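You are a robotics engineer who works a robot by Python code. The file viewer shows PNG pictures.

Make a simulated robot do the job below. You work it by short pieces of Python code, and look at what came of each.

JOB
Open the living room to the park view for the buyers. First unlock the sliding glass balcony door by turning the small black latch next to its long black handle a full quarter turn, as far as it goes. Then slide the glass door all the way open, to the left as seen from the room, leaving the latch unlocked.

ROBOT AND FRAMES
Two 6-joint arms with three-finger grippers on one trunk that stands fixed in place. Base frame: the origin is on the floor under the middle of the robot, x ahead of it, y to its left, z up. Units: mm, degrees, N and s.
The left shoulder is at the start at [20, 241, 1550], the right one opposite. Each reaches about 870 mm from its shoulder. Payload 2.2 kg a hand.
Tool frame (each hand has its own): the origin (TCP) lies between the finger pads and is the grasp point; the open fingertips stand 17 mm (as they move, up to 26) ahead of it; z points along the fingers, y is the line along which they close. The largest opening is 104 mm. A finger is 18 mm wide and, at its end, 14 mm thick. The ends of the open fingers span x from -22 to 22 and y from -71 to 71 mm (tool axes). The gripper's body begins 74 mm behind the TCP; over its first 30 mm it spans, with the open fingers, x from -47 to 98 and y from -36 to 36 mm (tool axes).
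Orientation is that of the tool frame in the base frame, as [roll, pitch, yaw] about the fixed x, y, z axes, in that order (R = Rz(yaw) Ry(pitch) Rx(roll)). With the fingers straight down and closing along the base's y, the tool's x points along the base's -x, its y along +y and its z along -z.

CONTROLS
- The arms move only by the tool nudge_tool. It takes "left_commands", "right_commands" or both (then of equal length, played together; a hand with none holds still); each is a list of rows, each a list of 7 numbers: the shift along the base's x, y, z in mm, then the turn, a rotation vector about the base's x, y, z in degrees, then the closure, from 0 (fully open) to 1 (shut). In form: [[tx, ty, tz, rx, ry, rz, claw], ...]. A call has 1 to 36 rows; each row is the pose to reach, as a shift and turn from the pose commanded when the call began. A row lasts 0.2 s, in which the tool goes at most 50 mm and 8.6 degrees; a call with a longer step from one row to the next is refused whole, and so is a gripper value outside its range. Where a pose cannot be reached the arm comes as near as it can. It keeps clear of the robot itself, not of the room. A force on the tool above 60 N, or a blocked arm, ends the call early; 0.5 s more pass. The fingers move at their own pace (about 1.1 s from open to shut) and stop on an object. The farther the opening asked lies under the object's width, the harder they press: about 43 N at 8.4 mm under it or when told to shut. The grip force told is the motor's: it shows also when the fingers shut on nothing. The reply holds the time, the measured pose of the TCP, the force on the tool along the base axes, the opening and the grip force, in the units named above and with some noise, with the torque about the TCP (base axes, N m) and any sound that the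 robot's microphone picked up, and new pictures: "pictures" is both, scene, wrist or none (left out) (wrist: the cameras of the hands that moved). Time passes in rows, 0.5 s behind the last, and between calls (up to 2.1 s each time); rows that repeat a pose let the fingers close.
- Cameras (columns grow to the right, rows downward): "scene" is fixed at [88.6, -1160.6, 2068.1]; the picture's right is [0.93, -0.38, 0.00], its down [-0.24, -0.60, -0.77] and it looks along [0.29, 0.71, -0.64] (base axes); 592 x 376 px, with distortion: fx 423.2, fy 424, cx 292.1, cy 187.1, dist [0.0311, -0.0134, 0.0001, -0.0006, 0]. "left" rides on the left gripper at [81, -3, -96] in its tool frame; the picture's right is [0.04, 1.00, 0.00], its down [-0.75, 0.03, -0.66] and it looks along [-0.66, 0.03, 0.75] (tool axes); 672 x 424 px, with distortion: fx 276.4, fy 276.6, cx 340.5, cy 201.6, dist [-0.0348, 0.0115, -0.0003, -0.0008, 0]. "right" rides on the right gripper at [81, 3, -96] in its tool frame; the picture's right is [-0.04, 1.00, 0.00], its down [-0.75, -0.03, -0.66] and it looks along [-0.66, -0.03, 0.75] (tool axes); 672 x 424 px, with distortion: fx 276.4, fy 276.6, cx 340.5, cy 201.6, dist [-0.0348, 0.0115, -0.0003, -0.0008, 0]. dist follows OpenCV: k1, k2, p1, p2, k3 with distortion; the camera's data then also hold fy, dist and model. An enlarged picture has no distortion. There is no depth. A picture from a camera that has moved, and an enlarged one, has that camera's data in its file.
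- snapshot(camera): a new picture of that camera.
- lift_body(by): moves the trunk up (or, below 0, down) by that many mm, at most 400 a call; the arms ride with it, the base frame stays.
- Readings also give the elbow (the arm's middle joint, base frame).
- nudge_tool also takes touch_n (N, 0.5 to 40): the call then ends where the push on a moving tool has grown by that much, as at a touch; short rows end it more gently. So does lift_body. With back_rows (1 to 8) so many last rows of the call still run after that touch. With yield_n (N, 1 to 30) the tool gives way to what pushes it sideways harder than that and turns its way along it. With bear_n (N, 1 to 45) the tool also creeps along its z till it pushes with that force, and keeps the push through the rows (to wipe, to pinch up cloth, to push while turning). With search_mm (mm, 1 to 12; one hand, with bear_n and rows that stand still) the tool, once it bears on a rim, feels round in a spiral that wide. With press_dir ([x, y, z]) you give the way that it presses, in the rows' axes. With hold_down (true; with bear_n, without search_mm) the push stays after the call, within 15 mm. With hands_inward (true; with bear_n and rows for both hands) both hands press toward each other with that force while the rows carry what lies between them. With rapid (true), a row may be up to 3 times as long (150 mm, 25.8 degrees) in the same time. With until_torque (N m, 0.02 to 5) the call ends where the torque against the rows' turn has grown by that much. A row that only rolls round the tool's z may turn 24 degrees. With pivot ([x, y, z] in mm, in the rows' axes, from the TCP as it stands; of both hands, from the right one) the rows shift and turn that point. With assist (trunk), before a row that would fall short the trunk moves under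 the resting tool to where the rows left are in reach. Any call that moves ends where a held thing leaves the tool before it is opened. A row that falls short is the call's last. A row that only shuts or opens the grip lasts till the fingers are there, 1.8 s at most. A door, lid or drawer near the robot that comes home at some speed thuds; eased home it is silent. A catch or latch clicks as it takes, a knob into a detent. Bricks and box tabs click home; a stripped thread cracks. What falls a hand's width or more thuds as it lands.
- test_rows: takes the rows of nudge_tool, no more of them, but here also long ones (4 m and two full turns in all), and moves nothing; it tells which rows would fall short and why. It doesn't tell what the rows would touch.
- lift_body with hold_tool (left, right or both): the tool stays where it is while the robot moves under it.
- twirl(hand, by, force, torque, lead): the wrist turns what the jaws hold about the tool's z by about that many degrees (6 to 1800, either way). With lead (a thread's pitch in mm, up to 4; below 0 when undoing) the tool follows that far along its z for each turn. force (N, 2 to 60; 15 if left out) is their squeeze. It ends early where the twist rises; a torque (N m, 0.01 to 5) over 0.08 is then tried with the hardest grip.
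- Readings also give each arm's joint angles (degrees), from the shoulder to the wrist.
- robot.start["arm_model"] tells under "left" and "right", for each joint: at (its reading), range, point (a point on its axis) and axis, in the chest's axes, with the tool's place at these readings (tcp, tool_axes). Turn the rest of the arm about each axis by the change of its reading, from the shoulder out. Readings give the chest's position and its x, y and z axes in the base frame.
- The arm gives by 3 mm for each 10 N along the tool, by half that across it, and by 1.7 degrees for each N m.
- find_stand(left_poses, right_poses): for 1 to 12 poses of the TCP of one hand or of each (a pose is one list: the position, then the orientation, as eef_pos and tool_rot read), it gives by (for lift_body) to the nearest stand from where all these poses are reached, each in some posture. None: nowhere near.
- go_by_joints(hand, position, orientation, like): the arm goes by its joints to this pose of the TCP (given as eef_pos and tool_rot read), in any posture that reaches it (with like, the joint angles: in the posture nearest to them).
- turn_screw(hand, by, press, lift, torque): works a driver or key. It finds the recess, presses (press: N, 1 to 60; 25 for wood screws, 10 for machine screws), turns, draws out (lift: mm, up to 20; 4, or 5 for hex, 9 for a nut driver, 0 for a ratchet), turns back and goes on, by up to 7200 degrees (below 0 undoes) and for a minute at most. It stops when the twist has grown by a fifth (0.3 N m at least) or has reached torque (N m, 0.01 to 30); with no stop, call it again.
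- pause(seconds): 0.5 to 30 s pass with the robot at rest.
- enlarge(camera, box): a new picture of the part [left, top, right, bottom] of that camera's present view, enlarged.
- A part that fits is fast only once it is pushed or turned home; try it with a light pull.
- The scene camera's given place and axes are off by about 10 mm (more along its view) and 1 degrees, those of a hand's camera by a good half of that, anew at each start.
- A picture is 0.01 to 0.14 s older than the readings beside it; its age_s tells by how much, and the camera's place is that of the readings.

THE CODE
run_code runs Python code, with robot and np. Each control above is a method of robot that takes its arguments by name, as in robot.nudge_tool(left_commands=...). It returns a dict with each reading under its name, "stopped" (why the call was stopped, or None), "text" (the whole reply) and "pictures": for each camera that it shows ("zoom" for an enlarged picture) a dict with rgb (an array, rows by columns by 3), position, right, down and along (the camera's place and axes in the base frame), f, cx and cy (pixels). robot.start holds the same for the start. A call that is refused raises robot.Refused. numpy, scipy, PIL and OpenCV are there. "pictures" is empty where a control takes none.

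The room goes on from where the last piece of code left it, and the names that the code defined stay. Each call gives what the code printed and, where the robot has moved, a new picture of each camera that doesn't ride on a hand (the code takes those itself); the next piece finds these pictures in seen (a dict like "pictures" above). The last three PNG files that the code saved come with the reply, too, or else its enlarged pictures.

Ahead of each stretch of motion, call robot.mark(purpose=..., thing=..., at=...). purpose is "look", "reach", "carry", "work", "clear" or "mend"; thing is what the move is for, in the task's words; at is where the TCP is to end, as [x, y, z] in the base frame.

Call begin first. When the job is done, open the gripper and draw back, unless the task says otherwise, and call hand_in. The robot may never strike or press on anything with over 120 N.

Request:
begin()

```text
The code runs in /workdir/runs/start0.
time: 0.0
left_eef_pos: [614.2, 136.6, 1280.2]
left_tool_rot: [-180.0, 0.0, -179.9]
left_wrist_force: [-0.1, -0.2, -0.5]
left_torque: [-0.01, 0.01, 0.0]
left_grip_width: 104.0
left_grasp_force: 0.0
left_joint angles: [55.8, -11.2, 0.0, 58.7, -6.9, -114.9, 6.4]
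left_elbow: [313.9, 178.9, 1388.9]
right_eef_pos: [321.0, -650.1, 1115.3]
right_tool_rot: [-180.0, -0.1, -180.0]
right_wrist_force: [0.3, -0.5, -0.6]
right_torque: [-0.02, 0.0, 0.0]
right_grip_width: 104.2
right_grasp_force: 0.1
right_joint angles: [-10.0, 67.9, 0.0, 77.7, 70.3, -75.6, -11.8]
right_elbow: [27.8, -559.6, 1416.3]
trunk travel left (down, up): [-742.0, 0.0]
chest position: [0.7, -0.3, 1549.8]
chest axes: [[1.0, 0.0, 0.0004], [0.0, 1.0, 0.0002], [-0.0004, -0.0002, 1.0]]
at 0 s; pictures: scene
```

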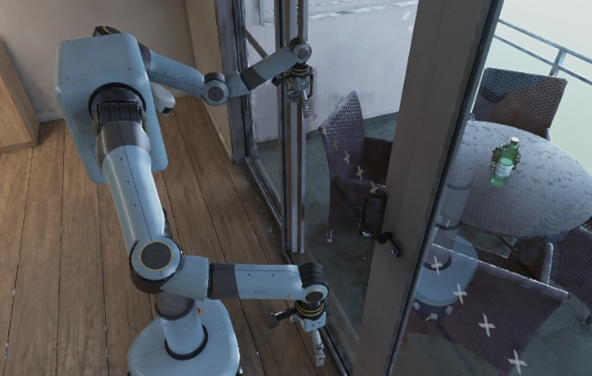

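```python
from PIL import Image
import json
print({k:v for k,v in robot.start.items() if k not in ('pictures','text')})
def sv(p,name,scale=1):
    im=Image.fromarray(np.asarray(p['rgb']).astype(np.uint8))
    if scale!=1: im=im.resize((int(im.width*scale),int(im.height*scale)),Image.LANCZOS)
    im.save(name)
s=robot.snapshot(camera='scene'); sv(s['pictures']['scene'],'scene.png',2)
z=robot.enlarge(camera='scene',box=[335,180,435,270]); sv(z['pictures']['zoom'],'z1.png')
print({k:v for k,v in z['pictures']['zoom'].items() if k!='rgb'})
r=robot.snapshot(camera='right'); sv(r['pictures']['right'],'r.png')
```

```text
{'stopped': None, 'time': 0.0, 'left_eef_pos': [614.2, 136.6, 1280.2], 'left_tool_rot': [-180.0, 0.0, -179.9], 'left_wrist_force': [-0.1, -0.2, -0.5], 'left_torque': [-0.01, 0.01, 0.0], 'left_grip_width': 104.0, 'left_grasp_force': 0.0, 'left_joint angles': [55.8, -11.2, 0.0, 58.7, -6.9, -114.9, 6.4], 'left_elbow': [313.9, 178.9, 1388.9], 'right_eef_pos': [321.0, -650.1, 1115.3], 'right_tool_rot': [-180.0, -0.1, -180.0], 'right_wrist_force': [0.3, -0.5, -0.6], 'right_torque': [-0.02, 0.0, 0.0], 'right_grip_width': 104.2, 'right_grasp_force': 0.1, 'right_joint angles': [-10.0, 67.9, 0.0, 77.7, 70.3, -75.6, -11.8], 'right_elbow': [27.8, -559.6, 1416.3], 'trunk travel left (down, up)': [-742.0, 0.0], 'chest position': [0.7, -0.3, 1549.8], 'chest axes': [[1.0, 0.0, 0.0004], [0.0, 1.0, 0.0002], [-0.0004, -0.0002, 1.0]], 'arm_model': {'left': {'at': [55.81, -11.25, 0.0, 58.69, -6.94, -114.89, 6.4], 'range': [[-66.0, 170.0], [-23.0, 147.0], [0.0, 0.0], [2.0, 144.0], [-164.0, 164.0], [-115.0, 115.0], [-172.0, 172.0]], 'point': [[19.4, 170.6, 0.2], [19.4, 241.5, 0.2], [103.0, 221.4, -56.5], [315.0, 174.6, -163.7], [418.6, 159.2, -148.4], [612.9, 137.4, -57.8], [612.8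, 137.4, -112.8]], 'axis': [[0.0, -1.0, 0.0002], [0.5616, 0.0002, 0.8274], [0.0, 0.0, 0.0], [-0.1614, -0.9808, 0.1098], [-0.9016, 0.1013, -0.4206], [-0.1117, -0.9937, 0.0001], [0.0004, 0.0001, 1.0]], 'slides': [False, False, False, False, False, False, False], 'tcp': [612.8, 137.4, -270.0], 'tool_axes': [[-1.0, 0.0003, 0.0004], [0.0003, 1.0, -0.0001], [-0.0004, -0.0001, -1.0]]}, 'right': {'at': [-10.02, 67.87, 0.0, 77.68, 70.33, -75.6, -11.75], 'range': [[-66.0, 170.0], [-23.0, 147.0], [0.0, 0.0], [2.0, 144.0], [-164.0, 164.0], [-115.0, 115.0], [-172.0, 172.0]], 'point': [[19.4, -169.9, 0.3], [19.4, -240.8, 0.3], [12.7, -336.2, -37.9], [26.9, -558.8, -132.3], [114.7, -606.4, -167.4], [319.0, -649.0, -220.9], [319.0, -649.0, -275.9]], 'axis': [[0.0, -1.0, 0.0002], [-0.9848, 0.0, 0.1736], [0.0, 0.0, 0.0], [0.1608, -0.3766, 0.9123], [0.9482, -0.1978, -0.2487], [-0.204, -0.979, 0.0009], [-0.0003, -0.0009, -1.0]], 'slides': [False, False, False, False, False, False, False], 'tcp': [318.9, -649.1, -433.1], 'tool_axes': [[-1.0, 0.0002, 0.0003], [0.0002, 1.0, -0.0009], [-0.0003, -0.0009, -1.0]]}}}
{'position': array([   88.6, -1160.6,  2068.1]), 'right': array([ 0.9269, -0.3753,  0.    ]), 'down': array([-0.2414, -0.5963, -0.7656]), 'along': array([ 0.2873,  0.7097, -0.6433]), 'f': 1791.9, 'cx': -96.5, 'cy': 29.9, 'age_s': 0.054}
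at 0 s; pictures: scene.png, z1.png, r.png
```

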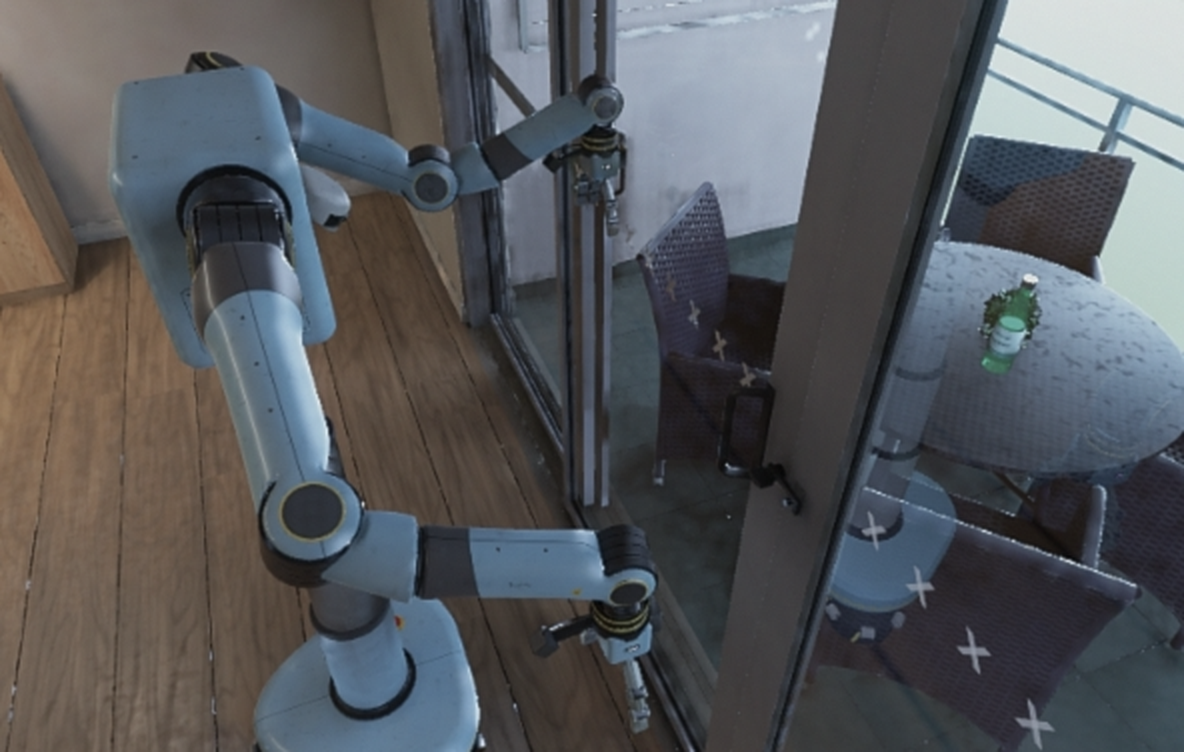

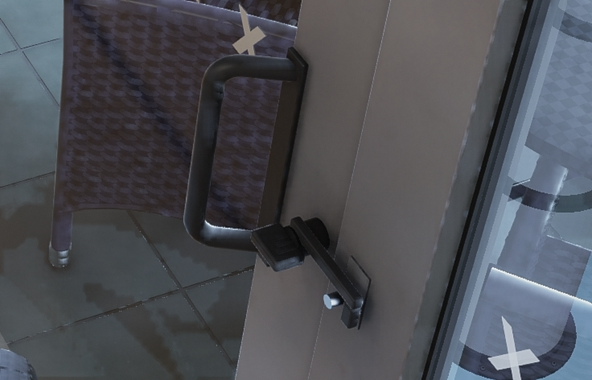

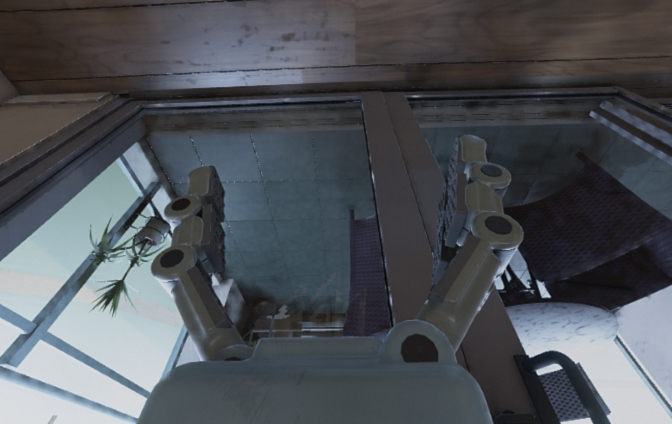

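```python
z=robot.enlarge(camera='scene',box=[365,220,415,268]); Z2=z['pictures']['zoom']; sv(Z2,'z2.png',2)
print({k:v for k,v in Z2.items() if k!='rgb'}, Z2['rgb'].shape)
l=robot.snapshot(camera='left'); L0=l['pictures']['left']; sv(L0,'l.png',2)
print({k:v for k,v in L0.items() if k!='rgb'})
R0=r['pictures']['right']
print({k:v for k,v in R0.items() if k!='rgb'})
z=robot.enlarge(camera='right',box=[470,324,630,424]); ZR=z['pictures']['zoom']; sv(ZR,'zr.png',2)
print({k:v for k,v in ZR.items() if k!='rgb'}, ZR['rgb'].shape)
```

```text
{'position': array([   88.6, -1160.6,  2068.1]), 'right': array([ 0.9269, -0.3753,  0.    ]), 'down': array([-0.2414, -0.5963, -0.7656]), 'along': array([ 0.2873,  0.7097, -0.6433]), 'f': 3358.4, 'cx': -479.2, 'cy': -260.3, 'age_s': 0.054} (380, 592, 3)
{'position': array([ 532.7,  132.7, 1377.3]), 'right': array([-0.0408,  0.9992, -0.0012]), 'down': array([0.7544, 0.0316, 0.6557]), 'along': array([ 0.6551,  0.0258, -0.7551]), 'f': 276.4, 'cx': 340.5, 'cy': 201.6, 'fy': 276.6, 'dist': array([-0.0348,  0.0115, -0.0003, -0.0008,  0.    ]), 'model': 'radial', 'age_s': 0.022}
{'position': array([ 238.8, -647. , 1211.6]), 'right': array([ 0.0398,  0.9992, -0.0015]), 'down': array([ 0.7534, -0.029 ,  0.6569]), 'along': array([ 0.6564, -0.0272, -0.754 ]), 'f': 276.4, 'cx': 340.5, 'cy': 201.6, 'fy': 276.6, 'dist': array([-0.0348,  0.0115, -0.0003, -0.0008,  0.    ]), 'model': 'radial', 'age_s': 0.045}
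{'position': array([ 238.8, -647. , 1211.6]), 'right': array([ 0.0398,  0.9992, -0.0015]), 'down': array([ 0.7534, -0.029 ,  0.6569]), 'along': array([ 0.6564, -0.0272, -0.754 ]), 'f': 1113.2, 'cx': -529.5, 'cy': -499.2, 'age_s': 0.045} (422, 672, 3)
at 0 s; pictures: z2.png, l.png, zr.png
```

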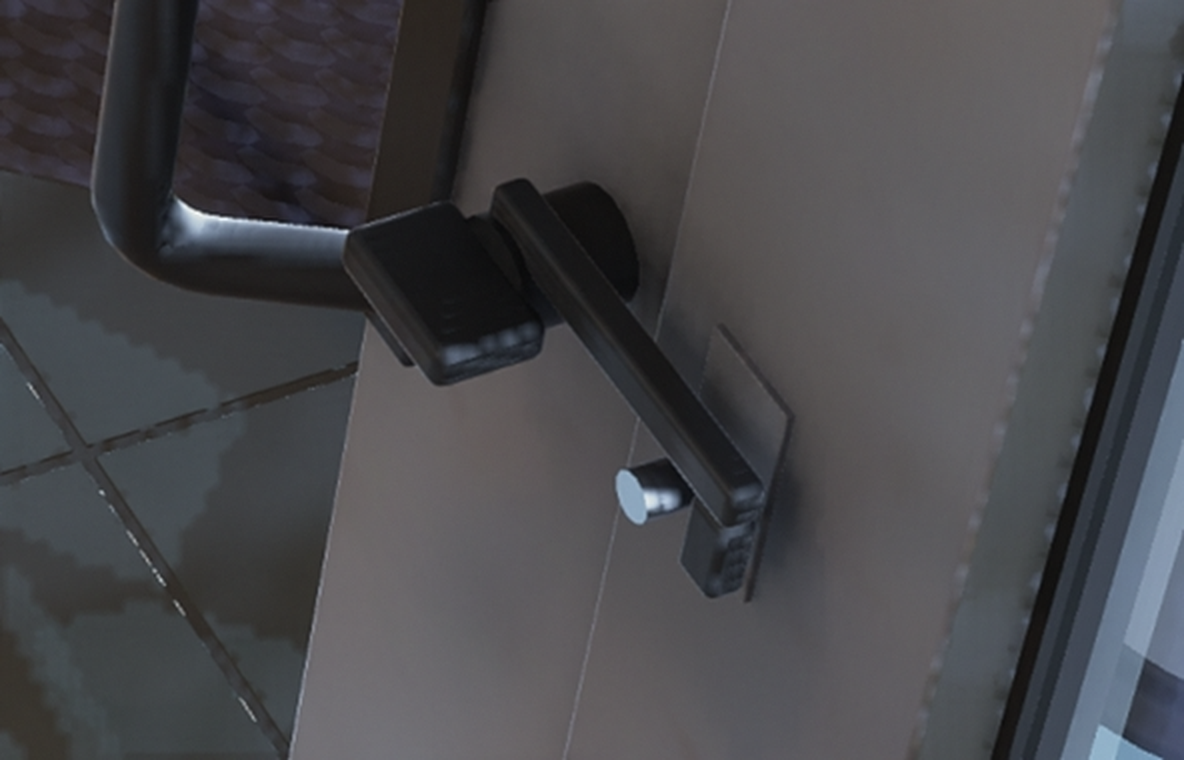

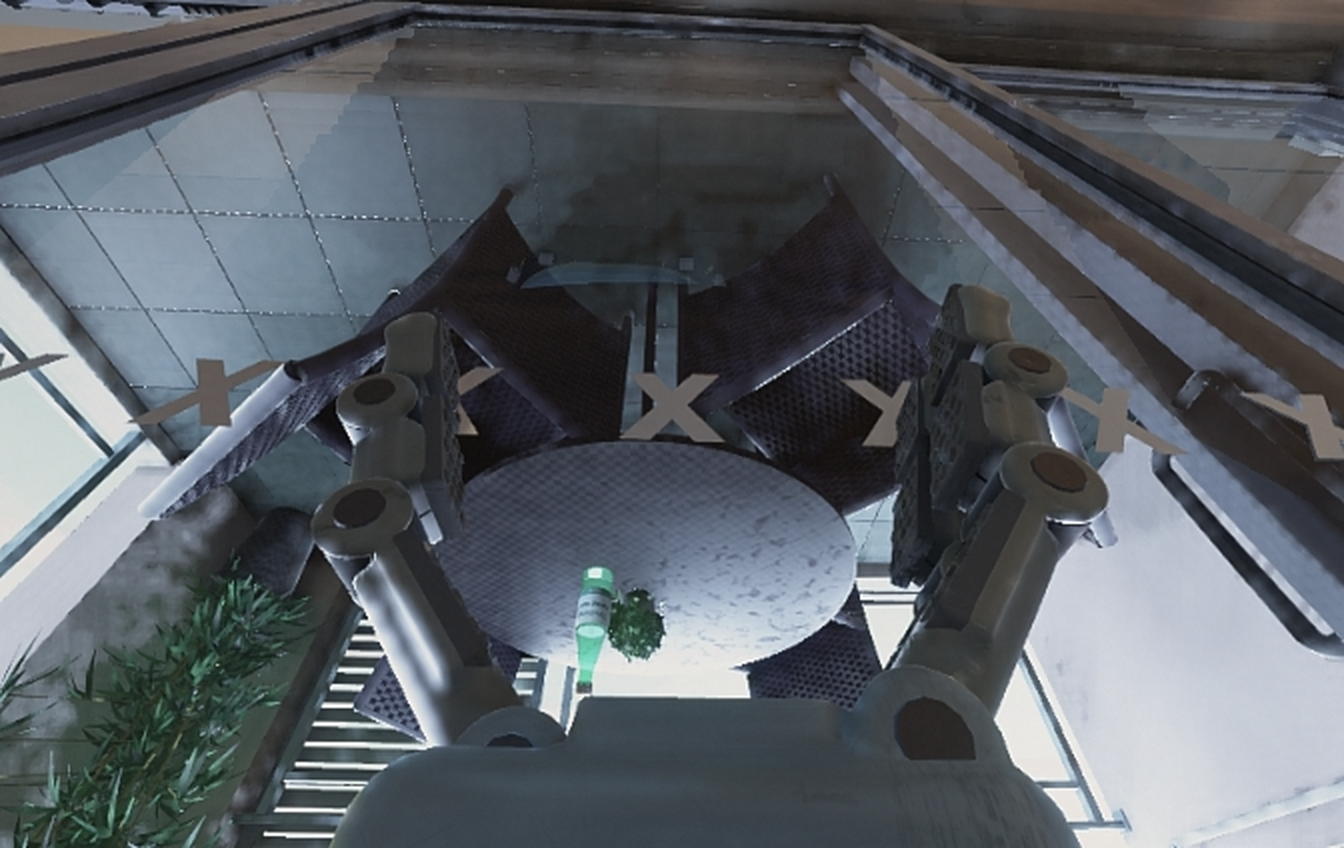

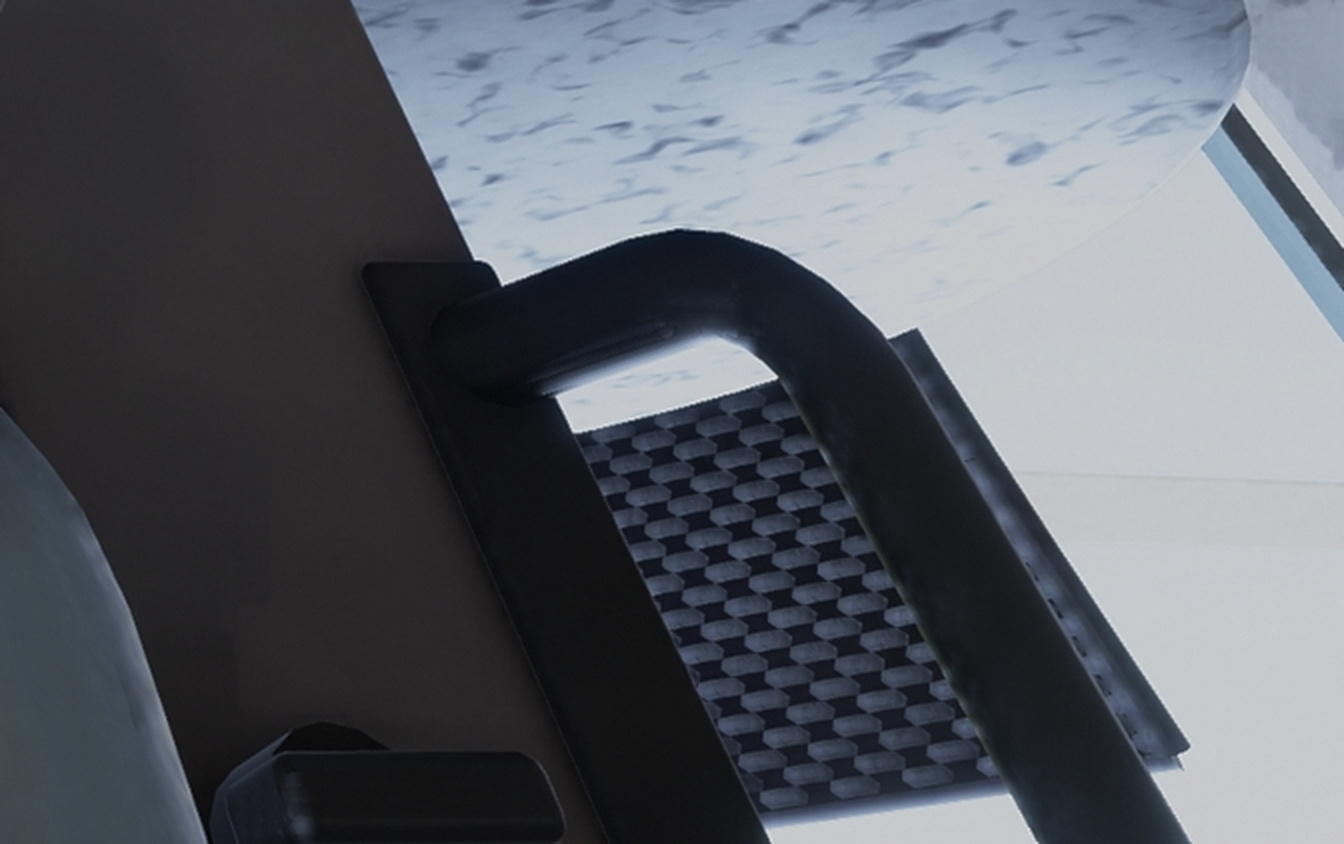

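```python
import cv2
from scipy.spatial.transform import Rotation as Rot
def ray(p,u,v):
    if 'dist' in p and p.get('dist') is not None:
        K=np.array([[p['f'],0,p['cx']],[0,p.get('fy',p['f']),p['cy']],[0,0,1.]])
        x,y=cv2.undistortPoints(np.array([[[u,v]]],float),K,np.array(p['dist'],float))[0,0]
    else:
        x=(u-p['cx'])/p['f']; y=(v-p['cy'])/p['f']
    d=np.array(p['along'])+x*np.array(p['right'])+y*np.array(p['down'])
    return np.array(p['position'],float), d/np.linalg.norm(d)
def tri(*rays):
    A=np.zeros((3,3));b=np.zeros(3)
    for o,d in rays:
        M=np.eye(3)-np.outer(d,d);A+=M;b+=M@o
    X=np.linalg.solve(A,b)
    return X,[round(float(np.linalg.norm((np.eye(3)-np.outer(d,d))@(X-o))),1) for o,d in rays]
def onplane(r,n,c):
    o,d=r; n=np.array(n,float); t=(c-n@o)/(n@d); return o+t*d
def proj(p,X):
    X=np.array(X,float)-np.array(p['position']); c=np.array([X@p['right'],X@p['down'],X@p['along']])
    if 'dist' in p and p.get('dist') is not None:
        K=np.array([[p['f'],0,p['cx']],[0,p.get('fy',p['f']),p['cy']],[0,0,1.]])
        return cv2.projectPoints(c.reshape(1,3),np.zeros(3),np.zeros(3),K,np.array(p['dist'],float))[0].ravel()
    return np.array([p['cx']+p['f']*c[0]/c[2],p['cy']+p['f']*c[1]/c[2]])
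S0=s['pictures']['scene']
np.set_printoptions(precision=1,suppress=True)
print('floor line right cam',[onplane(ray(R0,*uv),[0,0,1],0) for uv in [(135,95),(360,92),(410,91),(610,87)]])
print('floor line left cam',[onplane(ray(L0,*uv),[0,0,1],0) for uv in [(210,2),(435,12)]])
print('scene floor',[onplane(ray(S0,u/2,v/2),[0,0,1],0) for u,v in [(470,325),(570,525),(660,690),(690,750)]])
# tab corners
print(tri(ray(Z2,440/2,384/2),ray(ZR,285/2,757/2)))
print(tri(ray(Z2,346/2,262/2),ray(ZR,535/2,755/2)))
# handle plate lower right corner
print(tri(ray(Z2,408/2,366/2),ray(ZR,365/2,266/2)))
# handle's elbow
print(tri(ray(Z2,145/2,230/2),ray(ZR,720/2,285/2)))
z=robot.enlarge(camera='scene',box=[200,0,400,127]); ZA=z['pictures']['zoom']; sv(ZA,'za.png',2)
z=robot.enlarge(camera='scene',box=[200,120,400,280]); ZB=z['pictures']['zoom']; sv(ZB,'zb.png',2)
z=robot.enlarge(camera='right',box=[300,50,672,284]); ZC=z['pictures']['zoom']; sv(ZC,'zc.png',2)
```

```text
floor line right cam [array([  635.5, -1572.1,     0. ]), array([ 667.2, -581. ,    0. ]), array([ 670.5, -364.3,    0. ]), array([679. , 508.4,   0. ])]
floor line left cam [array([ 666.4, -399.2,    0. ]), array([663.3, 532.3,   0. ])]
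scene floor [array([ 697.5, 1584.1,    0. ]), array([696. , 458.3,   0. ]), array([ 714.3, -145.6,    0. ]), array([ 713.4, -316.3,    0. ])]
(array([ 648.3, -470.3, 1135. ]), [1.0, 1.0])
(array([ 648. , -435.8, 1134.9]), [1.7, 1.7])
(array([ 692.9, -404.4, 1055. ]), [1.1, 1.1])
(array([ 651.9, -368.2, 1073.3]), [1.0, 1.0])
at 0 s; pictures: za.png, zb.png, zc.png
```

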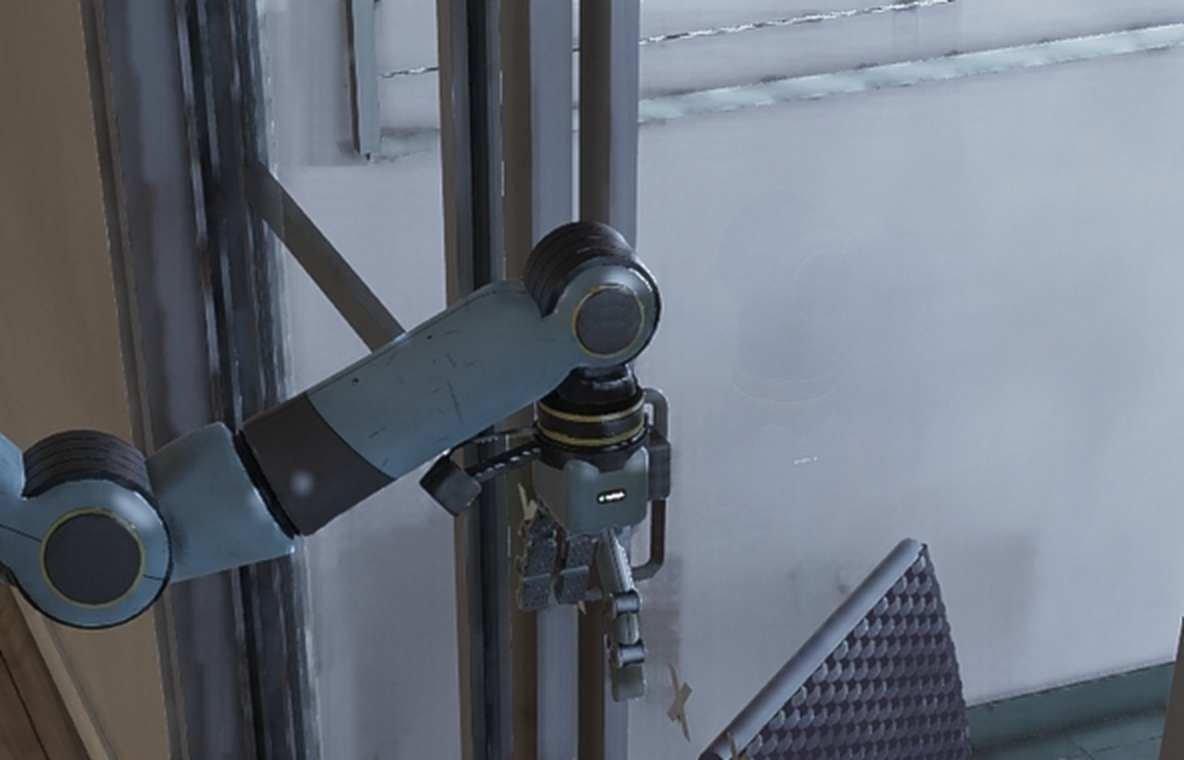

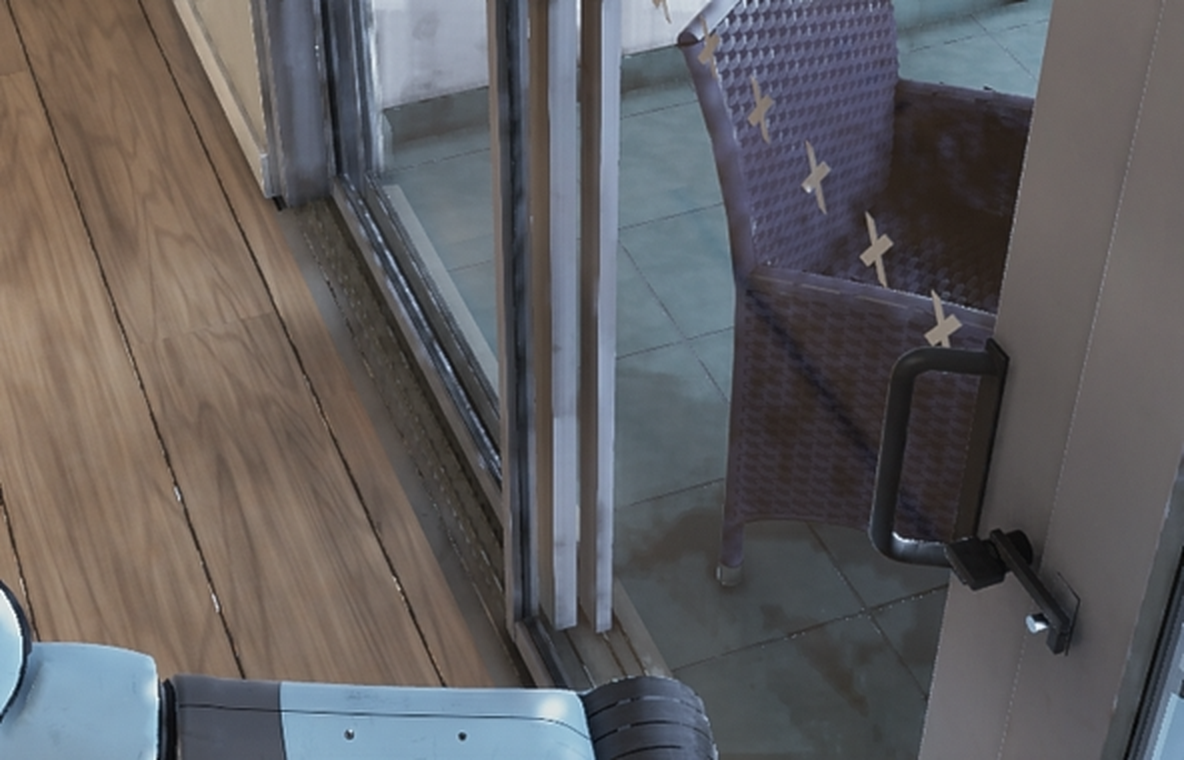

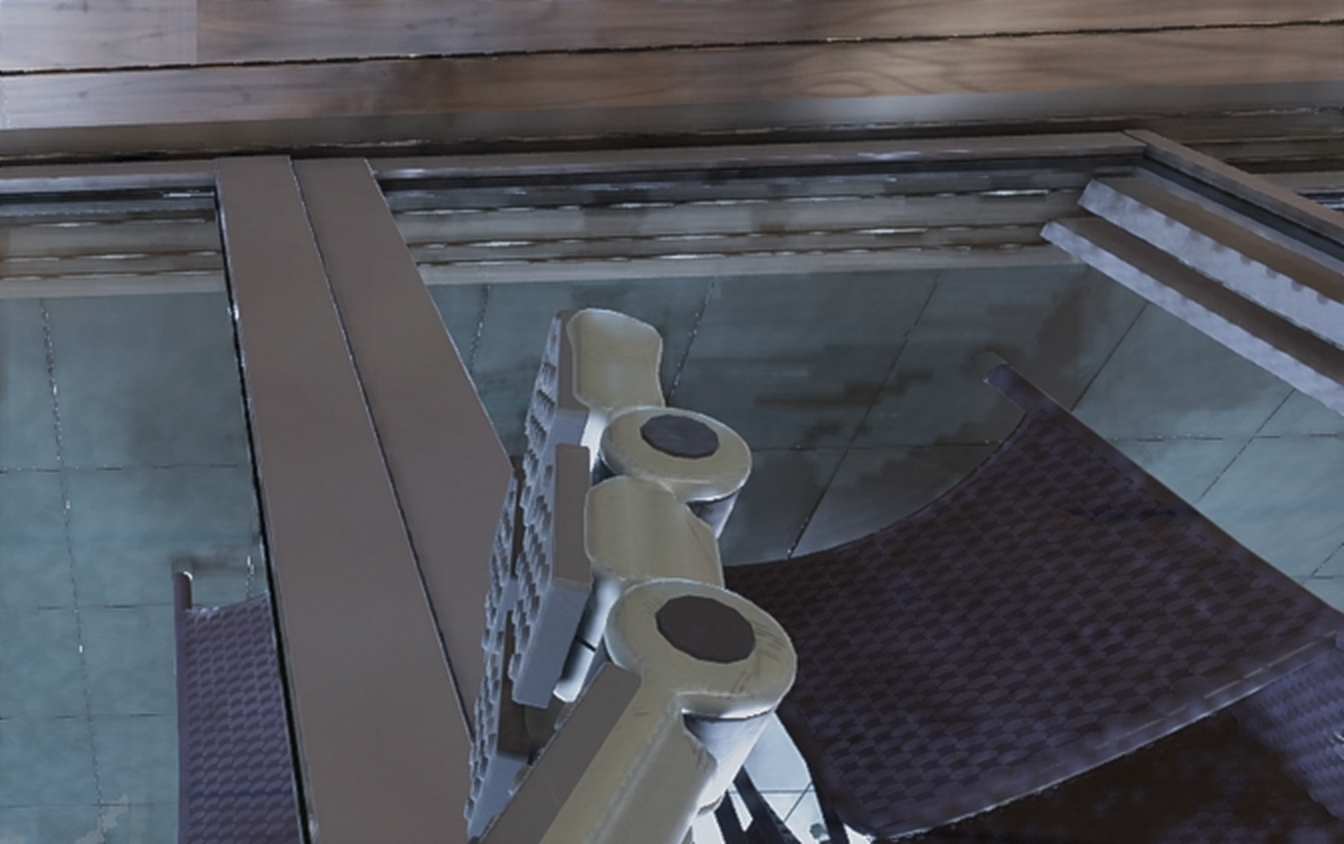

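```python
from scipy.optimize import least_squares
AM=robot.start['arm_model']
def fk(h,q,pts=False):
    m=AM[h];R=np.eye(3);t=np.zeros(3);P=[]
    for i in range(7):
        a=np.array(m['axis'][i]);p=np.array(m['point'][i])
        P.append(R@p+t)
        if np.linalg.norm(a)<.5: continue
        Ri=Rot.from_rotvec(a/np.linalg.norm(a)*np.radians(q[i]-m['at'][i])).as_matrix()
        t=R@(p-Ri@p)+t;R=R@Ri
    tcp=R@np.array(m['tcp'])+t; A=R@np.array(m['tool_axes']).T
    return (tcp,A,P) if pts else (tcp,A)
idx=[0,1,3,4,5,6]
def ik(h,p,Rm,q0,chest=np.array([0.7,-0.3,1549.8])):
    rg=np.array(AM[h]['range'])[idx]
    def f(x):
        q=np.zeros(7);q[idx]=x;t,A=fk(h,q)
        return np.r_[t+chest-p,np.degrees(Rot.from_matrix(A@Rm.T).as_rotvec())*4]
    x0=np.clip(np.array(q0,float)[idx],rg[:,0]+.1,rg[:,1]-.1)
    s_=least_squares(f,x0,bounds=(rg[:,0],rg[:,1]))
    q=np.zeros(7);q[idx]=s_.x
    return q,np.linalg.norm(s_.fun)
def Rv(v): return Rot.from_rotvec(np.radians(v)).as_matrix()
def eul(Rm): return Rot.from_matrix(Rm).as_euler('xyz',degrees=True)
def Rof(e): return Rot.from_euler('xyz',e,degrees=True).as_matrix()
Rdown=Rof([180,0,180]); Rf=Rv([0,-90,0])@Rdown  # forward, camera below
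print(Rf)
for dz in [0,-100,-200,-300]:
    ch=np.array([0.7,-0.3,1549.8+dz]); print('dz',dz)
    q=robot.start['right_joint angles']
    q,e=ik('right',np.array([560,-453,1140]),Rv([90,0,0])@Rf,q,ch);print(' pre',q,round(e,1))
    for a in [90,0]:
        q,e=ik('right',np.array([652,-453,1140]),Rv([a,0,0])@Rf,q,ch);print(' latch',a,q,round(e,1))
    for y in [-368,-250,-150,-50,0,50]:
        q,e=ik('right',np.array([650,y,1145]),Rf,q,ch);print(' R',y,q,round(e,1))
    q=robot.start['left_joint angles']
    for y in [0,50,200,400,550,650,700]:
        q,e=ik('left',np.array([650,y,1145]),Rf,q,ch);print(' L',y,q,round(e,1))
```

```text
[[-0. -0.  1.]
 [ 0.  1.  0.]
 [-1.  0. -0.]]
dz 0
 pre [  0.9  28.6   0.   73.8 164.  -14.6 -45.9] 15.8
 latch 90 [ 20.   21.8   0.   50.1 160.5 -22.4 -51.2] 0.0
 latch 0 [  20.    21.8    0.    50.1  160.5  -22.4 -141.2] 0.0
 R -368 [  15.    14.2    0.    62.7  163.7  -13.2 -150.3] 0.0
 R -250 [  13.2    1.8    0.    68.9  164.    -7.5 -162.4] 7.3
 R -150 [  13.2   -8.6    0.    68.4  163.9   -6.9 -172. ] 17.8
 R -50 [  13.9  -18.     0.    66.1  155.2   -6.1 -172. ] 36.4
 R 0 [  14.7  -22.1    0.    64.1  151.5   -5.9 -172. ] 47.8
 R 50 [  18.4  -23.     0.    55.9  151.4  -10.7 -172. ] 63.8
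 L 0 [ 22.6 -23.    0.   44.6  16.3  25.8 -36.3] 10.6
 L 50 [ 17.7 -20.4   0.   55.6  19.3  18.7 -37.9] 0.0
 L 200 [ 13.5  -4.8   0.   67.4   7.    9.2 -11.6] 0.0
 L 400 [ 16.1  17.4   0.   59.6 -18.   15.6  34.2] 0.0
 L 550 [ 33.   28.6   0.   23.5 -24.3  39.3  43.8] 0.0
 L 650 [ 40.8  34.7   0.   10.5 -30.5  42.7  49. ] 39.1
 L 700 [ 41.2  37.5   0.   10.5 -32.8  40.6  52.7] 63.5
dz -100
 pre [-4.  36.5  0.  93.1 87.2  2.4 39.2] 0.0
 latch 90 [ 14.7  27.5   0.   74.3 111.3  -7.2   5.3] 0.0
 latch 0 [ 14.7  27.5   0.   74.3 111.2  -7.2 -84.5] 0.0
 R -368 [ 12.4  18.1   0.   83.7  34.9  -6.7 -16.9] 0.0
 R -250 [11.8  1.3  0.  88.   1.6 -9.9 -0.3] 0.0
 R -150 [ 12.1 -13.3   0.   85.8 -19.9  -8.1   6.8] 0.0
 R -50 [ 14.4 -23.    0.   77.1 -84.6  -3.2  62.2] 15.3
 R 0 [ 17.9 -23.    0.   68.4  -3.7   5.6 -18.3] 45.1
 R 50 [ 23.2 -23.    0.   56.4 -12.3  14.2  -9.4] 73.4
 L 0 [ 18.  -23.    0.   68.3  -3.2   5.7 -18.8] 45.2
 L 50 [  14.4  -23.     0.    77.    94.     3.2 -116.4] 15.3
 L 200 [  12.    -6.7    0.    87.1  164.     8.9 -170.8] 4.6
 L 400 [  12.9   22.1    0.    81.2 -123.2    5.8  144.9] 0.0
 L 550 [ 19.8  35.8   0.   59.9 -40.4  17.8  73.1] 0.0
 L 650 [ 39.9  39.1   0.   22.6 -38.2  41.   62.6] 0.0
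 L 700 [ 47.8  41.3   0.   10.5 -41.6  44.7  61.2] 23.1
dz -200
 pre [ -4.7  48.9   0.  106.7 164.   14.  -25.6] 2.0
 latch 90 [ 13.4  29.8   0.   87.8 164.    6.1 -44.8] 38.1
 latch 0 [ 15.8  33.8   0.   88.7  36.6 -14.7  -2.9] 0.0
 R -368 [ 15.3  22.4   0.   97.3  15.5 -22.2   7.3] 0.0
 R -250 [ 15.6   1.7   0.  101.4   1.  -27.1   0.7] 0.0
 R -150 [ 15.4 -16.4   0.   99.3 -10.4 -24.5  -6.3] 0.0
 R -50 [ 17.5 -23.    0.   90.9  -1.6 -17.6 -20.5] 38.9
 R 0 [ 20.  -23.    0.   84.5  15.7 -14.2 -37. ] 70.1
 R 50 [ 23.3 -23.    0.   76.3  42.8 -11.4 -63.5] 100.2
 L 0 [ 20.  -23.    0.   84.4  16.  -14.1 -37.2] 70.2
 L 50 [ 17.5 -23.    0.   90.9  -1.5 -17.6 -20.6] 39.0
 L 200 [ 15.6  -7.6   0.  101.   -4.5 -26.6  -3.2] 0.0
 L 400 [ 15.3  27.3   0.   94.9  21.  -19.8   6.6] 0.0
 L 550 [ 18.6  43.3   0.   75.8  91.7 -12.7 -50. ] 0.0
 L 650 [ 29.5  46.8   0.   52.3 126.5 -26.5 -86.7] 0.0
 L 700 [ 43.5  46.5   0.   29.9 128.2 -39.4 -98.2] 0.0
dz -300
 pre [ -1.2  64.1   0.  115.2  -2.6 -24.7 156.4] 0.0
 latch 90 [ 21.8  39.4   0.   97.1  30.5 -27.7  99.7] 0.0
 latch 0 [ 21.8  39.4   0.   97.1  30.5 -27.7   9.7] 0.0
 R -368 [ 22.9  26.1   0.  105.4  16.4 -37.2  11.1] 0.0
 R -250 [ 23.9   1.9   0.  109.6   1.2 -43.5   1. ] 0.0
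 R -150 [ 23.3 -19.1   0.  107.4 -11.6 -40.2  -8.7] 0.0
 R -50 [ 25.5 -23.    0.   99.9  -2.  -35.5 -19.1] 53.4
 R 0 [ 27.6 -23.    0.   94.6   6.3 -33.2 -25.7] 85.4
 R 50 [ 30.3 -23.    0.   88.1  15.5 -30.6 -33.4] 116.5
 L 0 [ 27.6 -23.    0.   94.6   6.4 -33.2 -25.8] 85.5
 L 50 [ 25.5 -23.    0.   99.9  -1.9 -35.5 -19.2] 53.5
 L 200 [ 23.8  -8.9   0.  109.2  -5.2 -42.8  -4.3] 0.0
 L 400 [ 22.4  31.8   0.  103.   21.  -34.1  12.2] 0.0
 L 550 [ 23.1  49.8   0.   84.5  61.4 -20.  -12.5] 0.0
 L 650 [ 31.7  52.9   0.   63.4 103.1 -25.5 -56.1] 0.0
 L 700 [ 41.7  52.2   0.   47.2 111.6 -34.4 -71.8] 0.0
at 0 s; pictures: none, as the robot has not moved
```

```python
Rlat=Rv([-90,0,0])@Rf   # camera on the right
Rup=Rv([-90,0,0])@Rlat
print(Rlat,eul(Rlat),Rup)
q0=np.array(robot.start['right_joint angles'])
qp,e=ik('right',np.array([570,-453,1140]),Rlat,[0,29,0,75,-5,17,-60]);print(qp,e)
for t in np.linspace(0,1,9):
    p,A=fk('right',q0+(qp-q0)*t);print(p+[0.7,-0.3,1549.8],A[:,2]*100,A[:,0]*100)
q,e=ik('right',np.array([652,-453,1140]),Rlat,qp);print(q,e)
q,e=ik('right',np.array([652,-453,1140]),Rup,q);print(q,e)
for yaw in [15,20,25]:
    print(yaw);qq=q
    for y in [-368,-250,-150,-50,0,50,80]:
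        qq,e=ik('right',np.array([648,y,1140]),Rv([0,0,yaw])@Rup,qq);print(' R',y,qq,round(e,1))
for pit,yaw in [(30,0),(30,-8),(25,-8)]:
    print(pit,yaw);qq=robot.start['left_joint angles']
    for y in [0,30,60,200,400,550,600,650]:
        qq,e=ik('left',np.array([648,y,1145]),Rv([0,0,yaw])@Rv([0,pit,0])@Rf,qq);print(' L',y,qq,round(e,1))
```

```text
[[-0. -0.  1.]
 [-1.  0. -0.]
 [-0. -1. -0.]] [-90.   0. -90.] [[-0. -0.  1.]
 [-0. -1. -0.]
 [ 1. -0.  0.]]
[  2.3  26.6   0.   71.3  -3.6  16.6 -59.9] 5.143224365614488e-13
[ 319.8 -649.6 1117. ] [   0.    -0.2 -100. ] [-100.    -0.1   -0. ]
[ 358.1 -658.6 1092.6] [ 18.6 -10.5 -97.7] [-97.6 -13.5 -17.1]
[ 397.  -660.5 1078.2] [ 36.6 -19.1 -91.1] [-90.7 -29.4 -30.2]
[ 435.3 -653.4 1072.9] [ 53.4 -25.1 -80.7] [-79.7 -46.7 -38.2]
[ 471.7 -635.8 1075.8] [ 68.6 -27.8 -67.3] [-65.6 -63.6 -40.6]
[ 504.9 -606.8 1085.5] [ 81.4 -26.7 -51.6] [-49.3 -78.6 -37.3]
[ 533.4 -566.1 1100.5] [ 91.4 -21.5 -34.5] [-32.1 -90.3 -28.7]
[ 555.6 -514.4 1119.2] [ 97.8 -12.4 -17. ] [-15.1 -97.6 -15.9]
[ 570. -453. 1140.] [100.   0.   0.] [  -0. -100.    0.]
[ 20.   21.8   0.   50.1 -19.5  22.4 -51.2] 3.102831407303526e-13
[  20.    21.8    0.    50.1  -19.5   22.4 -141.2] 5.096419920709043e-13
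15
 R -368 [  18.8   19.1    0.    53.7  -43.    30.6 -121.9] 0.0
 R -250 [  15.1    7.2    0.    63.9  -53.2   21.1 -121.5] 0.0
 R -150 [  14.8   -4.1    0.    64.8  -56.6   16.8 -128.6] 0.0
 R -50 [  16.8  -14.8    0.    59.   -43.5   15.1 -151.9] 0.0
 R 0 [  19.1  -19.5    0.    53.1  -29.9   16.2 -169.7] 0.0
 R 50 [  20.9  -23.     0.    49.5  -30.2   15.8 -172. ] 12.5
 R 80 [  24.6  -23.     0.    42.2  -29.7   19.6 -172. ] 25.8
20
 R -368 [  21.3   20.3    0.    49.1  -46.2   37.5 -119.2] 0.0
 R -250 [  16.5    9.     0.    61.4  -57.1   26.9 -116.6] 0.0
 R -150 [  15.8   -2.1    0.    63.5  -63.9   21.7 -119.9] 0.0
 R -50 [  17.4  -12.8    0.    58.9  -59.    18.4 -135.1] 0.0
 R 0 [  19.4  -17.7    0.    53.7  -48.9   17.9 -149.6] 0.0
 R 50 [  22.8  -21.9    0.    45.6  -33.7   19.1 -168.2] 0.0
 R 80 [  25.9  -23.     0.    39.5  -30.4   21.4 -172. ] 9.1
25
 R -368 [  24.6   21.3    0.    43.2  -48.8   44.9 -118.1] 0.0
 R -250 [  18.4   10.6    0.    58.3  -59.2   33.  -114. ] 0.0
 R -150 [  17.2   -0.2    0.    61.6  -67.5   27.2 -115.1] 0.0
 R -50 [  18.4  -10.9    0.    58.1  -67.8   22.9 -125. ] 0.0
 R 0 [  20.2  -15.8    0.    53.4  -61.8   21.4 -135.5] 0.0
 R 50 [  23.3  -20.1    0.    46.1  -50.    20.9 -151.1] 0.0
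 R 80 [  26.2  -22.4    0.    39.8  -39.8   21.8 -162.9] 0.0
30 0
 L 0 [ 22.8 -23.    0.   64.7 -26.7 -28.9   9.7] 37.6
 L 30 [ 20.5 -23.    0.   69.5 -29.1 -31.6  10.4] 19.4
 L 60 [ 18.6 -23.    0.   73.6 -31.5 -33.9  11.3] 0.6
 L 200 [ 16.5  -5.7   0.   82.4  -6.6 -39.    1.2] 0.0
 L 400 [ 18.   20.7   0.   75.8  27.2 -35.   -8.7] 0.0
 L 550 [ 26.4  33.6   0.   53.   64.4 -30.7 -40.7] 0.0
 L 600 [ 34.1  35.9   0.   37.6  79.2 -32.4 -59.8] 0.0
 L 650 [ 49.7  37.3   0.   10.6  92.7 -35.5 -85.8] 9.4
30 -8
 L 0 [ 21.4 -23.    0.   68.  -15.8 -30.7  -4.6] 20.6
 L 30 [ 19.2 -23.    0.   72.5 -19.  -33.   -2.9] 2.6
 L 60 [ 18.2 -20.2   0.   75.7 -14.5 -34.9  -5.4] 0.0
 L 200 [ 16.8  -2.2   0.   82.4   8.3 -39.9 -11.9] 0.0
 L 400 [ 19.   23.3   0.   72.8  44.  -36.  -25.6] 0.0
 L 550 [ 30.2  34.7   0.   45.4  79.1 -37.  -60.1] 0.0
 L 600 [ 43.9  36.2   0.   20.7  90.6 -41.4 -82.3] 0.0
 L 650 [ 49.8  38.5   0.   10.6  92.8 -41.7 -89.7] 23.3
25 -8
 L 0 [ 19.7 -23.    0.   67.3 -15.9 -23.2  -5. ] 18.6
 L 30 [ 17.5 -23.    0.   72.  -19.5 -25.9  -2.6] 0.6
 L 60 [ 16.6 -19.9   0.   75.  -13.3 -27.7  -6.4] 0.0
 L 200 [ 15.2  -2.    0.   81.7  11.1 -32.7 -14.3] 0.0
 L 400 [ 17.5  23.2   0.   71.9  50.5 -29.6 -31.7] 0.0
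 L 550 [ 29.2  34.5   0.   43.8  90.5 -34.1 -70.6] 0.0
 L 600 [ 48.   35.7   0.   10.5 103.2 -42.4 -98.1] 0.1
 L 650 [ 48.   38.4   0.   10.5 102.4 -41.6 -96.8] 25.4
at 0 s; pictures: none, as the robot has not moved
```

```python
def show(r,h=None):
    for k in r:
        if k in('pictures','text','chest axes','arm_model'):continue
        if h and k.startswith('left' if h=='right' else 'right'):continue
        print(k,r[k])
robot.mark(purpose='reach',thing='small black latch',at=[652,-453,1140])
r1=robot.go_by_joints(hand='right',position=[575,-453,1140],orientation=[-90,0,-90],like=[float(v) for v in qp])
print(r1['text'])
R1=robot.snapshot(camera='right')['pictures']['right']; sv(R1,'r1.png',2)
print({k:v for k,v in R1.items() if k!='rgb'})
```

```text
time: 3.3
left_eef_pos: [614.1, 136.6, 1280.4]
left_tool_rot: [-180.0, 0.0, -179.9]
left_wrist_force: [-0.9, -0.1, 0.4]
left_torque: [0.0, 0.0, -0.03]
left_grip_width: 104.0
left_grasp_force: 0.1
left_joint angles: [55.8, -11.3, 0.0, 58.8, -7.0, -115.0, 6.4]
left_elbow: [313.9, 178.9, 1388.9]
right_eef_pos: [575.5, -454.1, 1140.3]
right_tool_rot: [-90.2, -0.1, -90.1]
right_wrist_force: [0.8, -0.2, -0.6]
right_torque: [0.0, -0.02, 0.01]
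right_grip_width: 104.2
right_grasp_force: 0.1
right_joint angles: [3.1, 26.4, 0.0, 70.7, -5.1, 16.4, -58.9]
right_elbow: [65.9, -394.8, 1244.4]
trunk travel left (down, up): [-742.0, 0.0]
chest position: [0.8, -0.1, 1549.8]
chest axes: [[1.0, 0.0, 0.0003], [0.0, 1.0, 0.0001], [-0.0003, -0.0001, 1.0]]
{'position': array([ 477.8, -534.3, 1137.7]), 'right': array([-0.,  0., -1.]), 'down': array([-0.7,  0.8,  0. ]), 'along': array([0.8, 0.7, 0. ]), 'f': 276.4, 'cx': 340.5, 'cy': 201.6, 'fy': 276.6, 'dist': array([-0.,  0., -0., -0.,  0.]), 'model': 'radial', 'age_s': 0.041}
at 3 s; pictures: scene, r1.png
```

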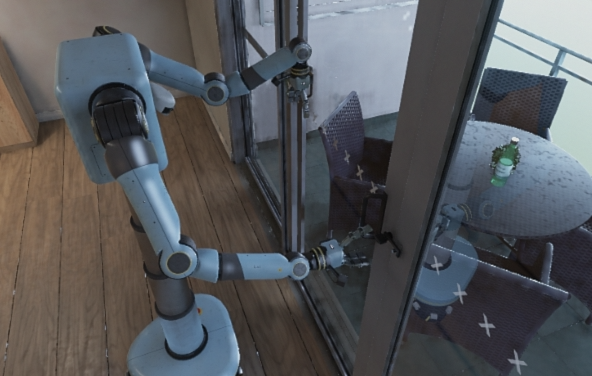

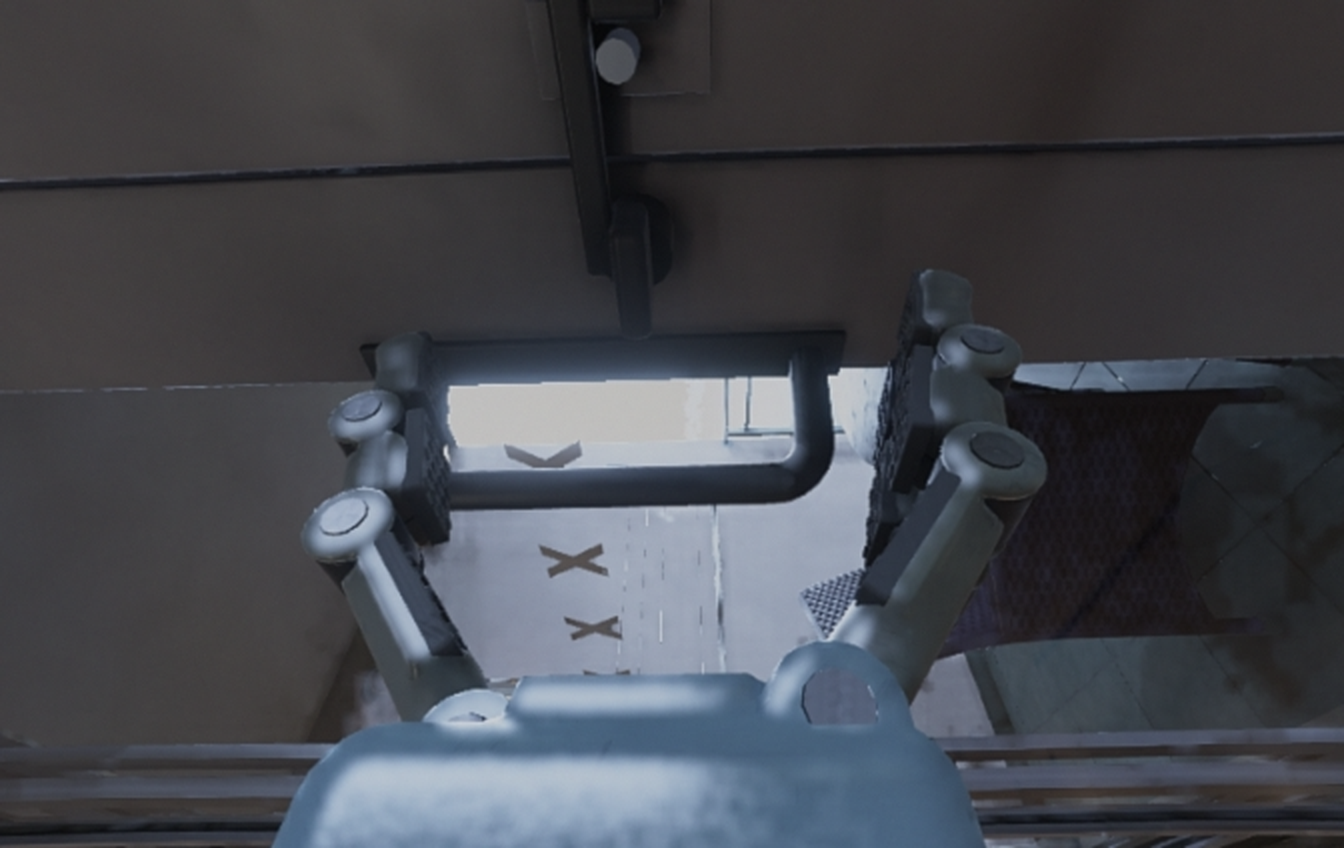

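```python
def svg(p,name,scale=2,g=0.55):
    a=(255*(np.asarray(p['rgb'])/255.)**g).astype(np.uint8)
    im=Image.fromarray(a); im=im.resize((int(im.width*scale),int(im.height*scale)),Image.LANCZOS); im.save(name)
E1=robot.enlarge(camera='right',box=[240,80,400,181])['pictures']['zoom']; svg(E1,'e1.png',2,0.45)
E2=robot.enlarge(camera='right',box=[160,110,440,287])['pictures']['zoom']; svg(E2,'e2.png')
E3=robot.enlarge(camera='scene',box=[310,215,410,278])['pictures']['zoom']; svg(E3,'e3.png')
```

```text
at 3 s; pictures: e1.png, e2.png, e3.png
```

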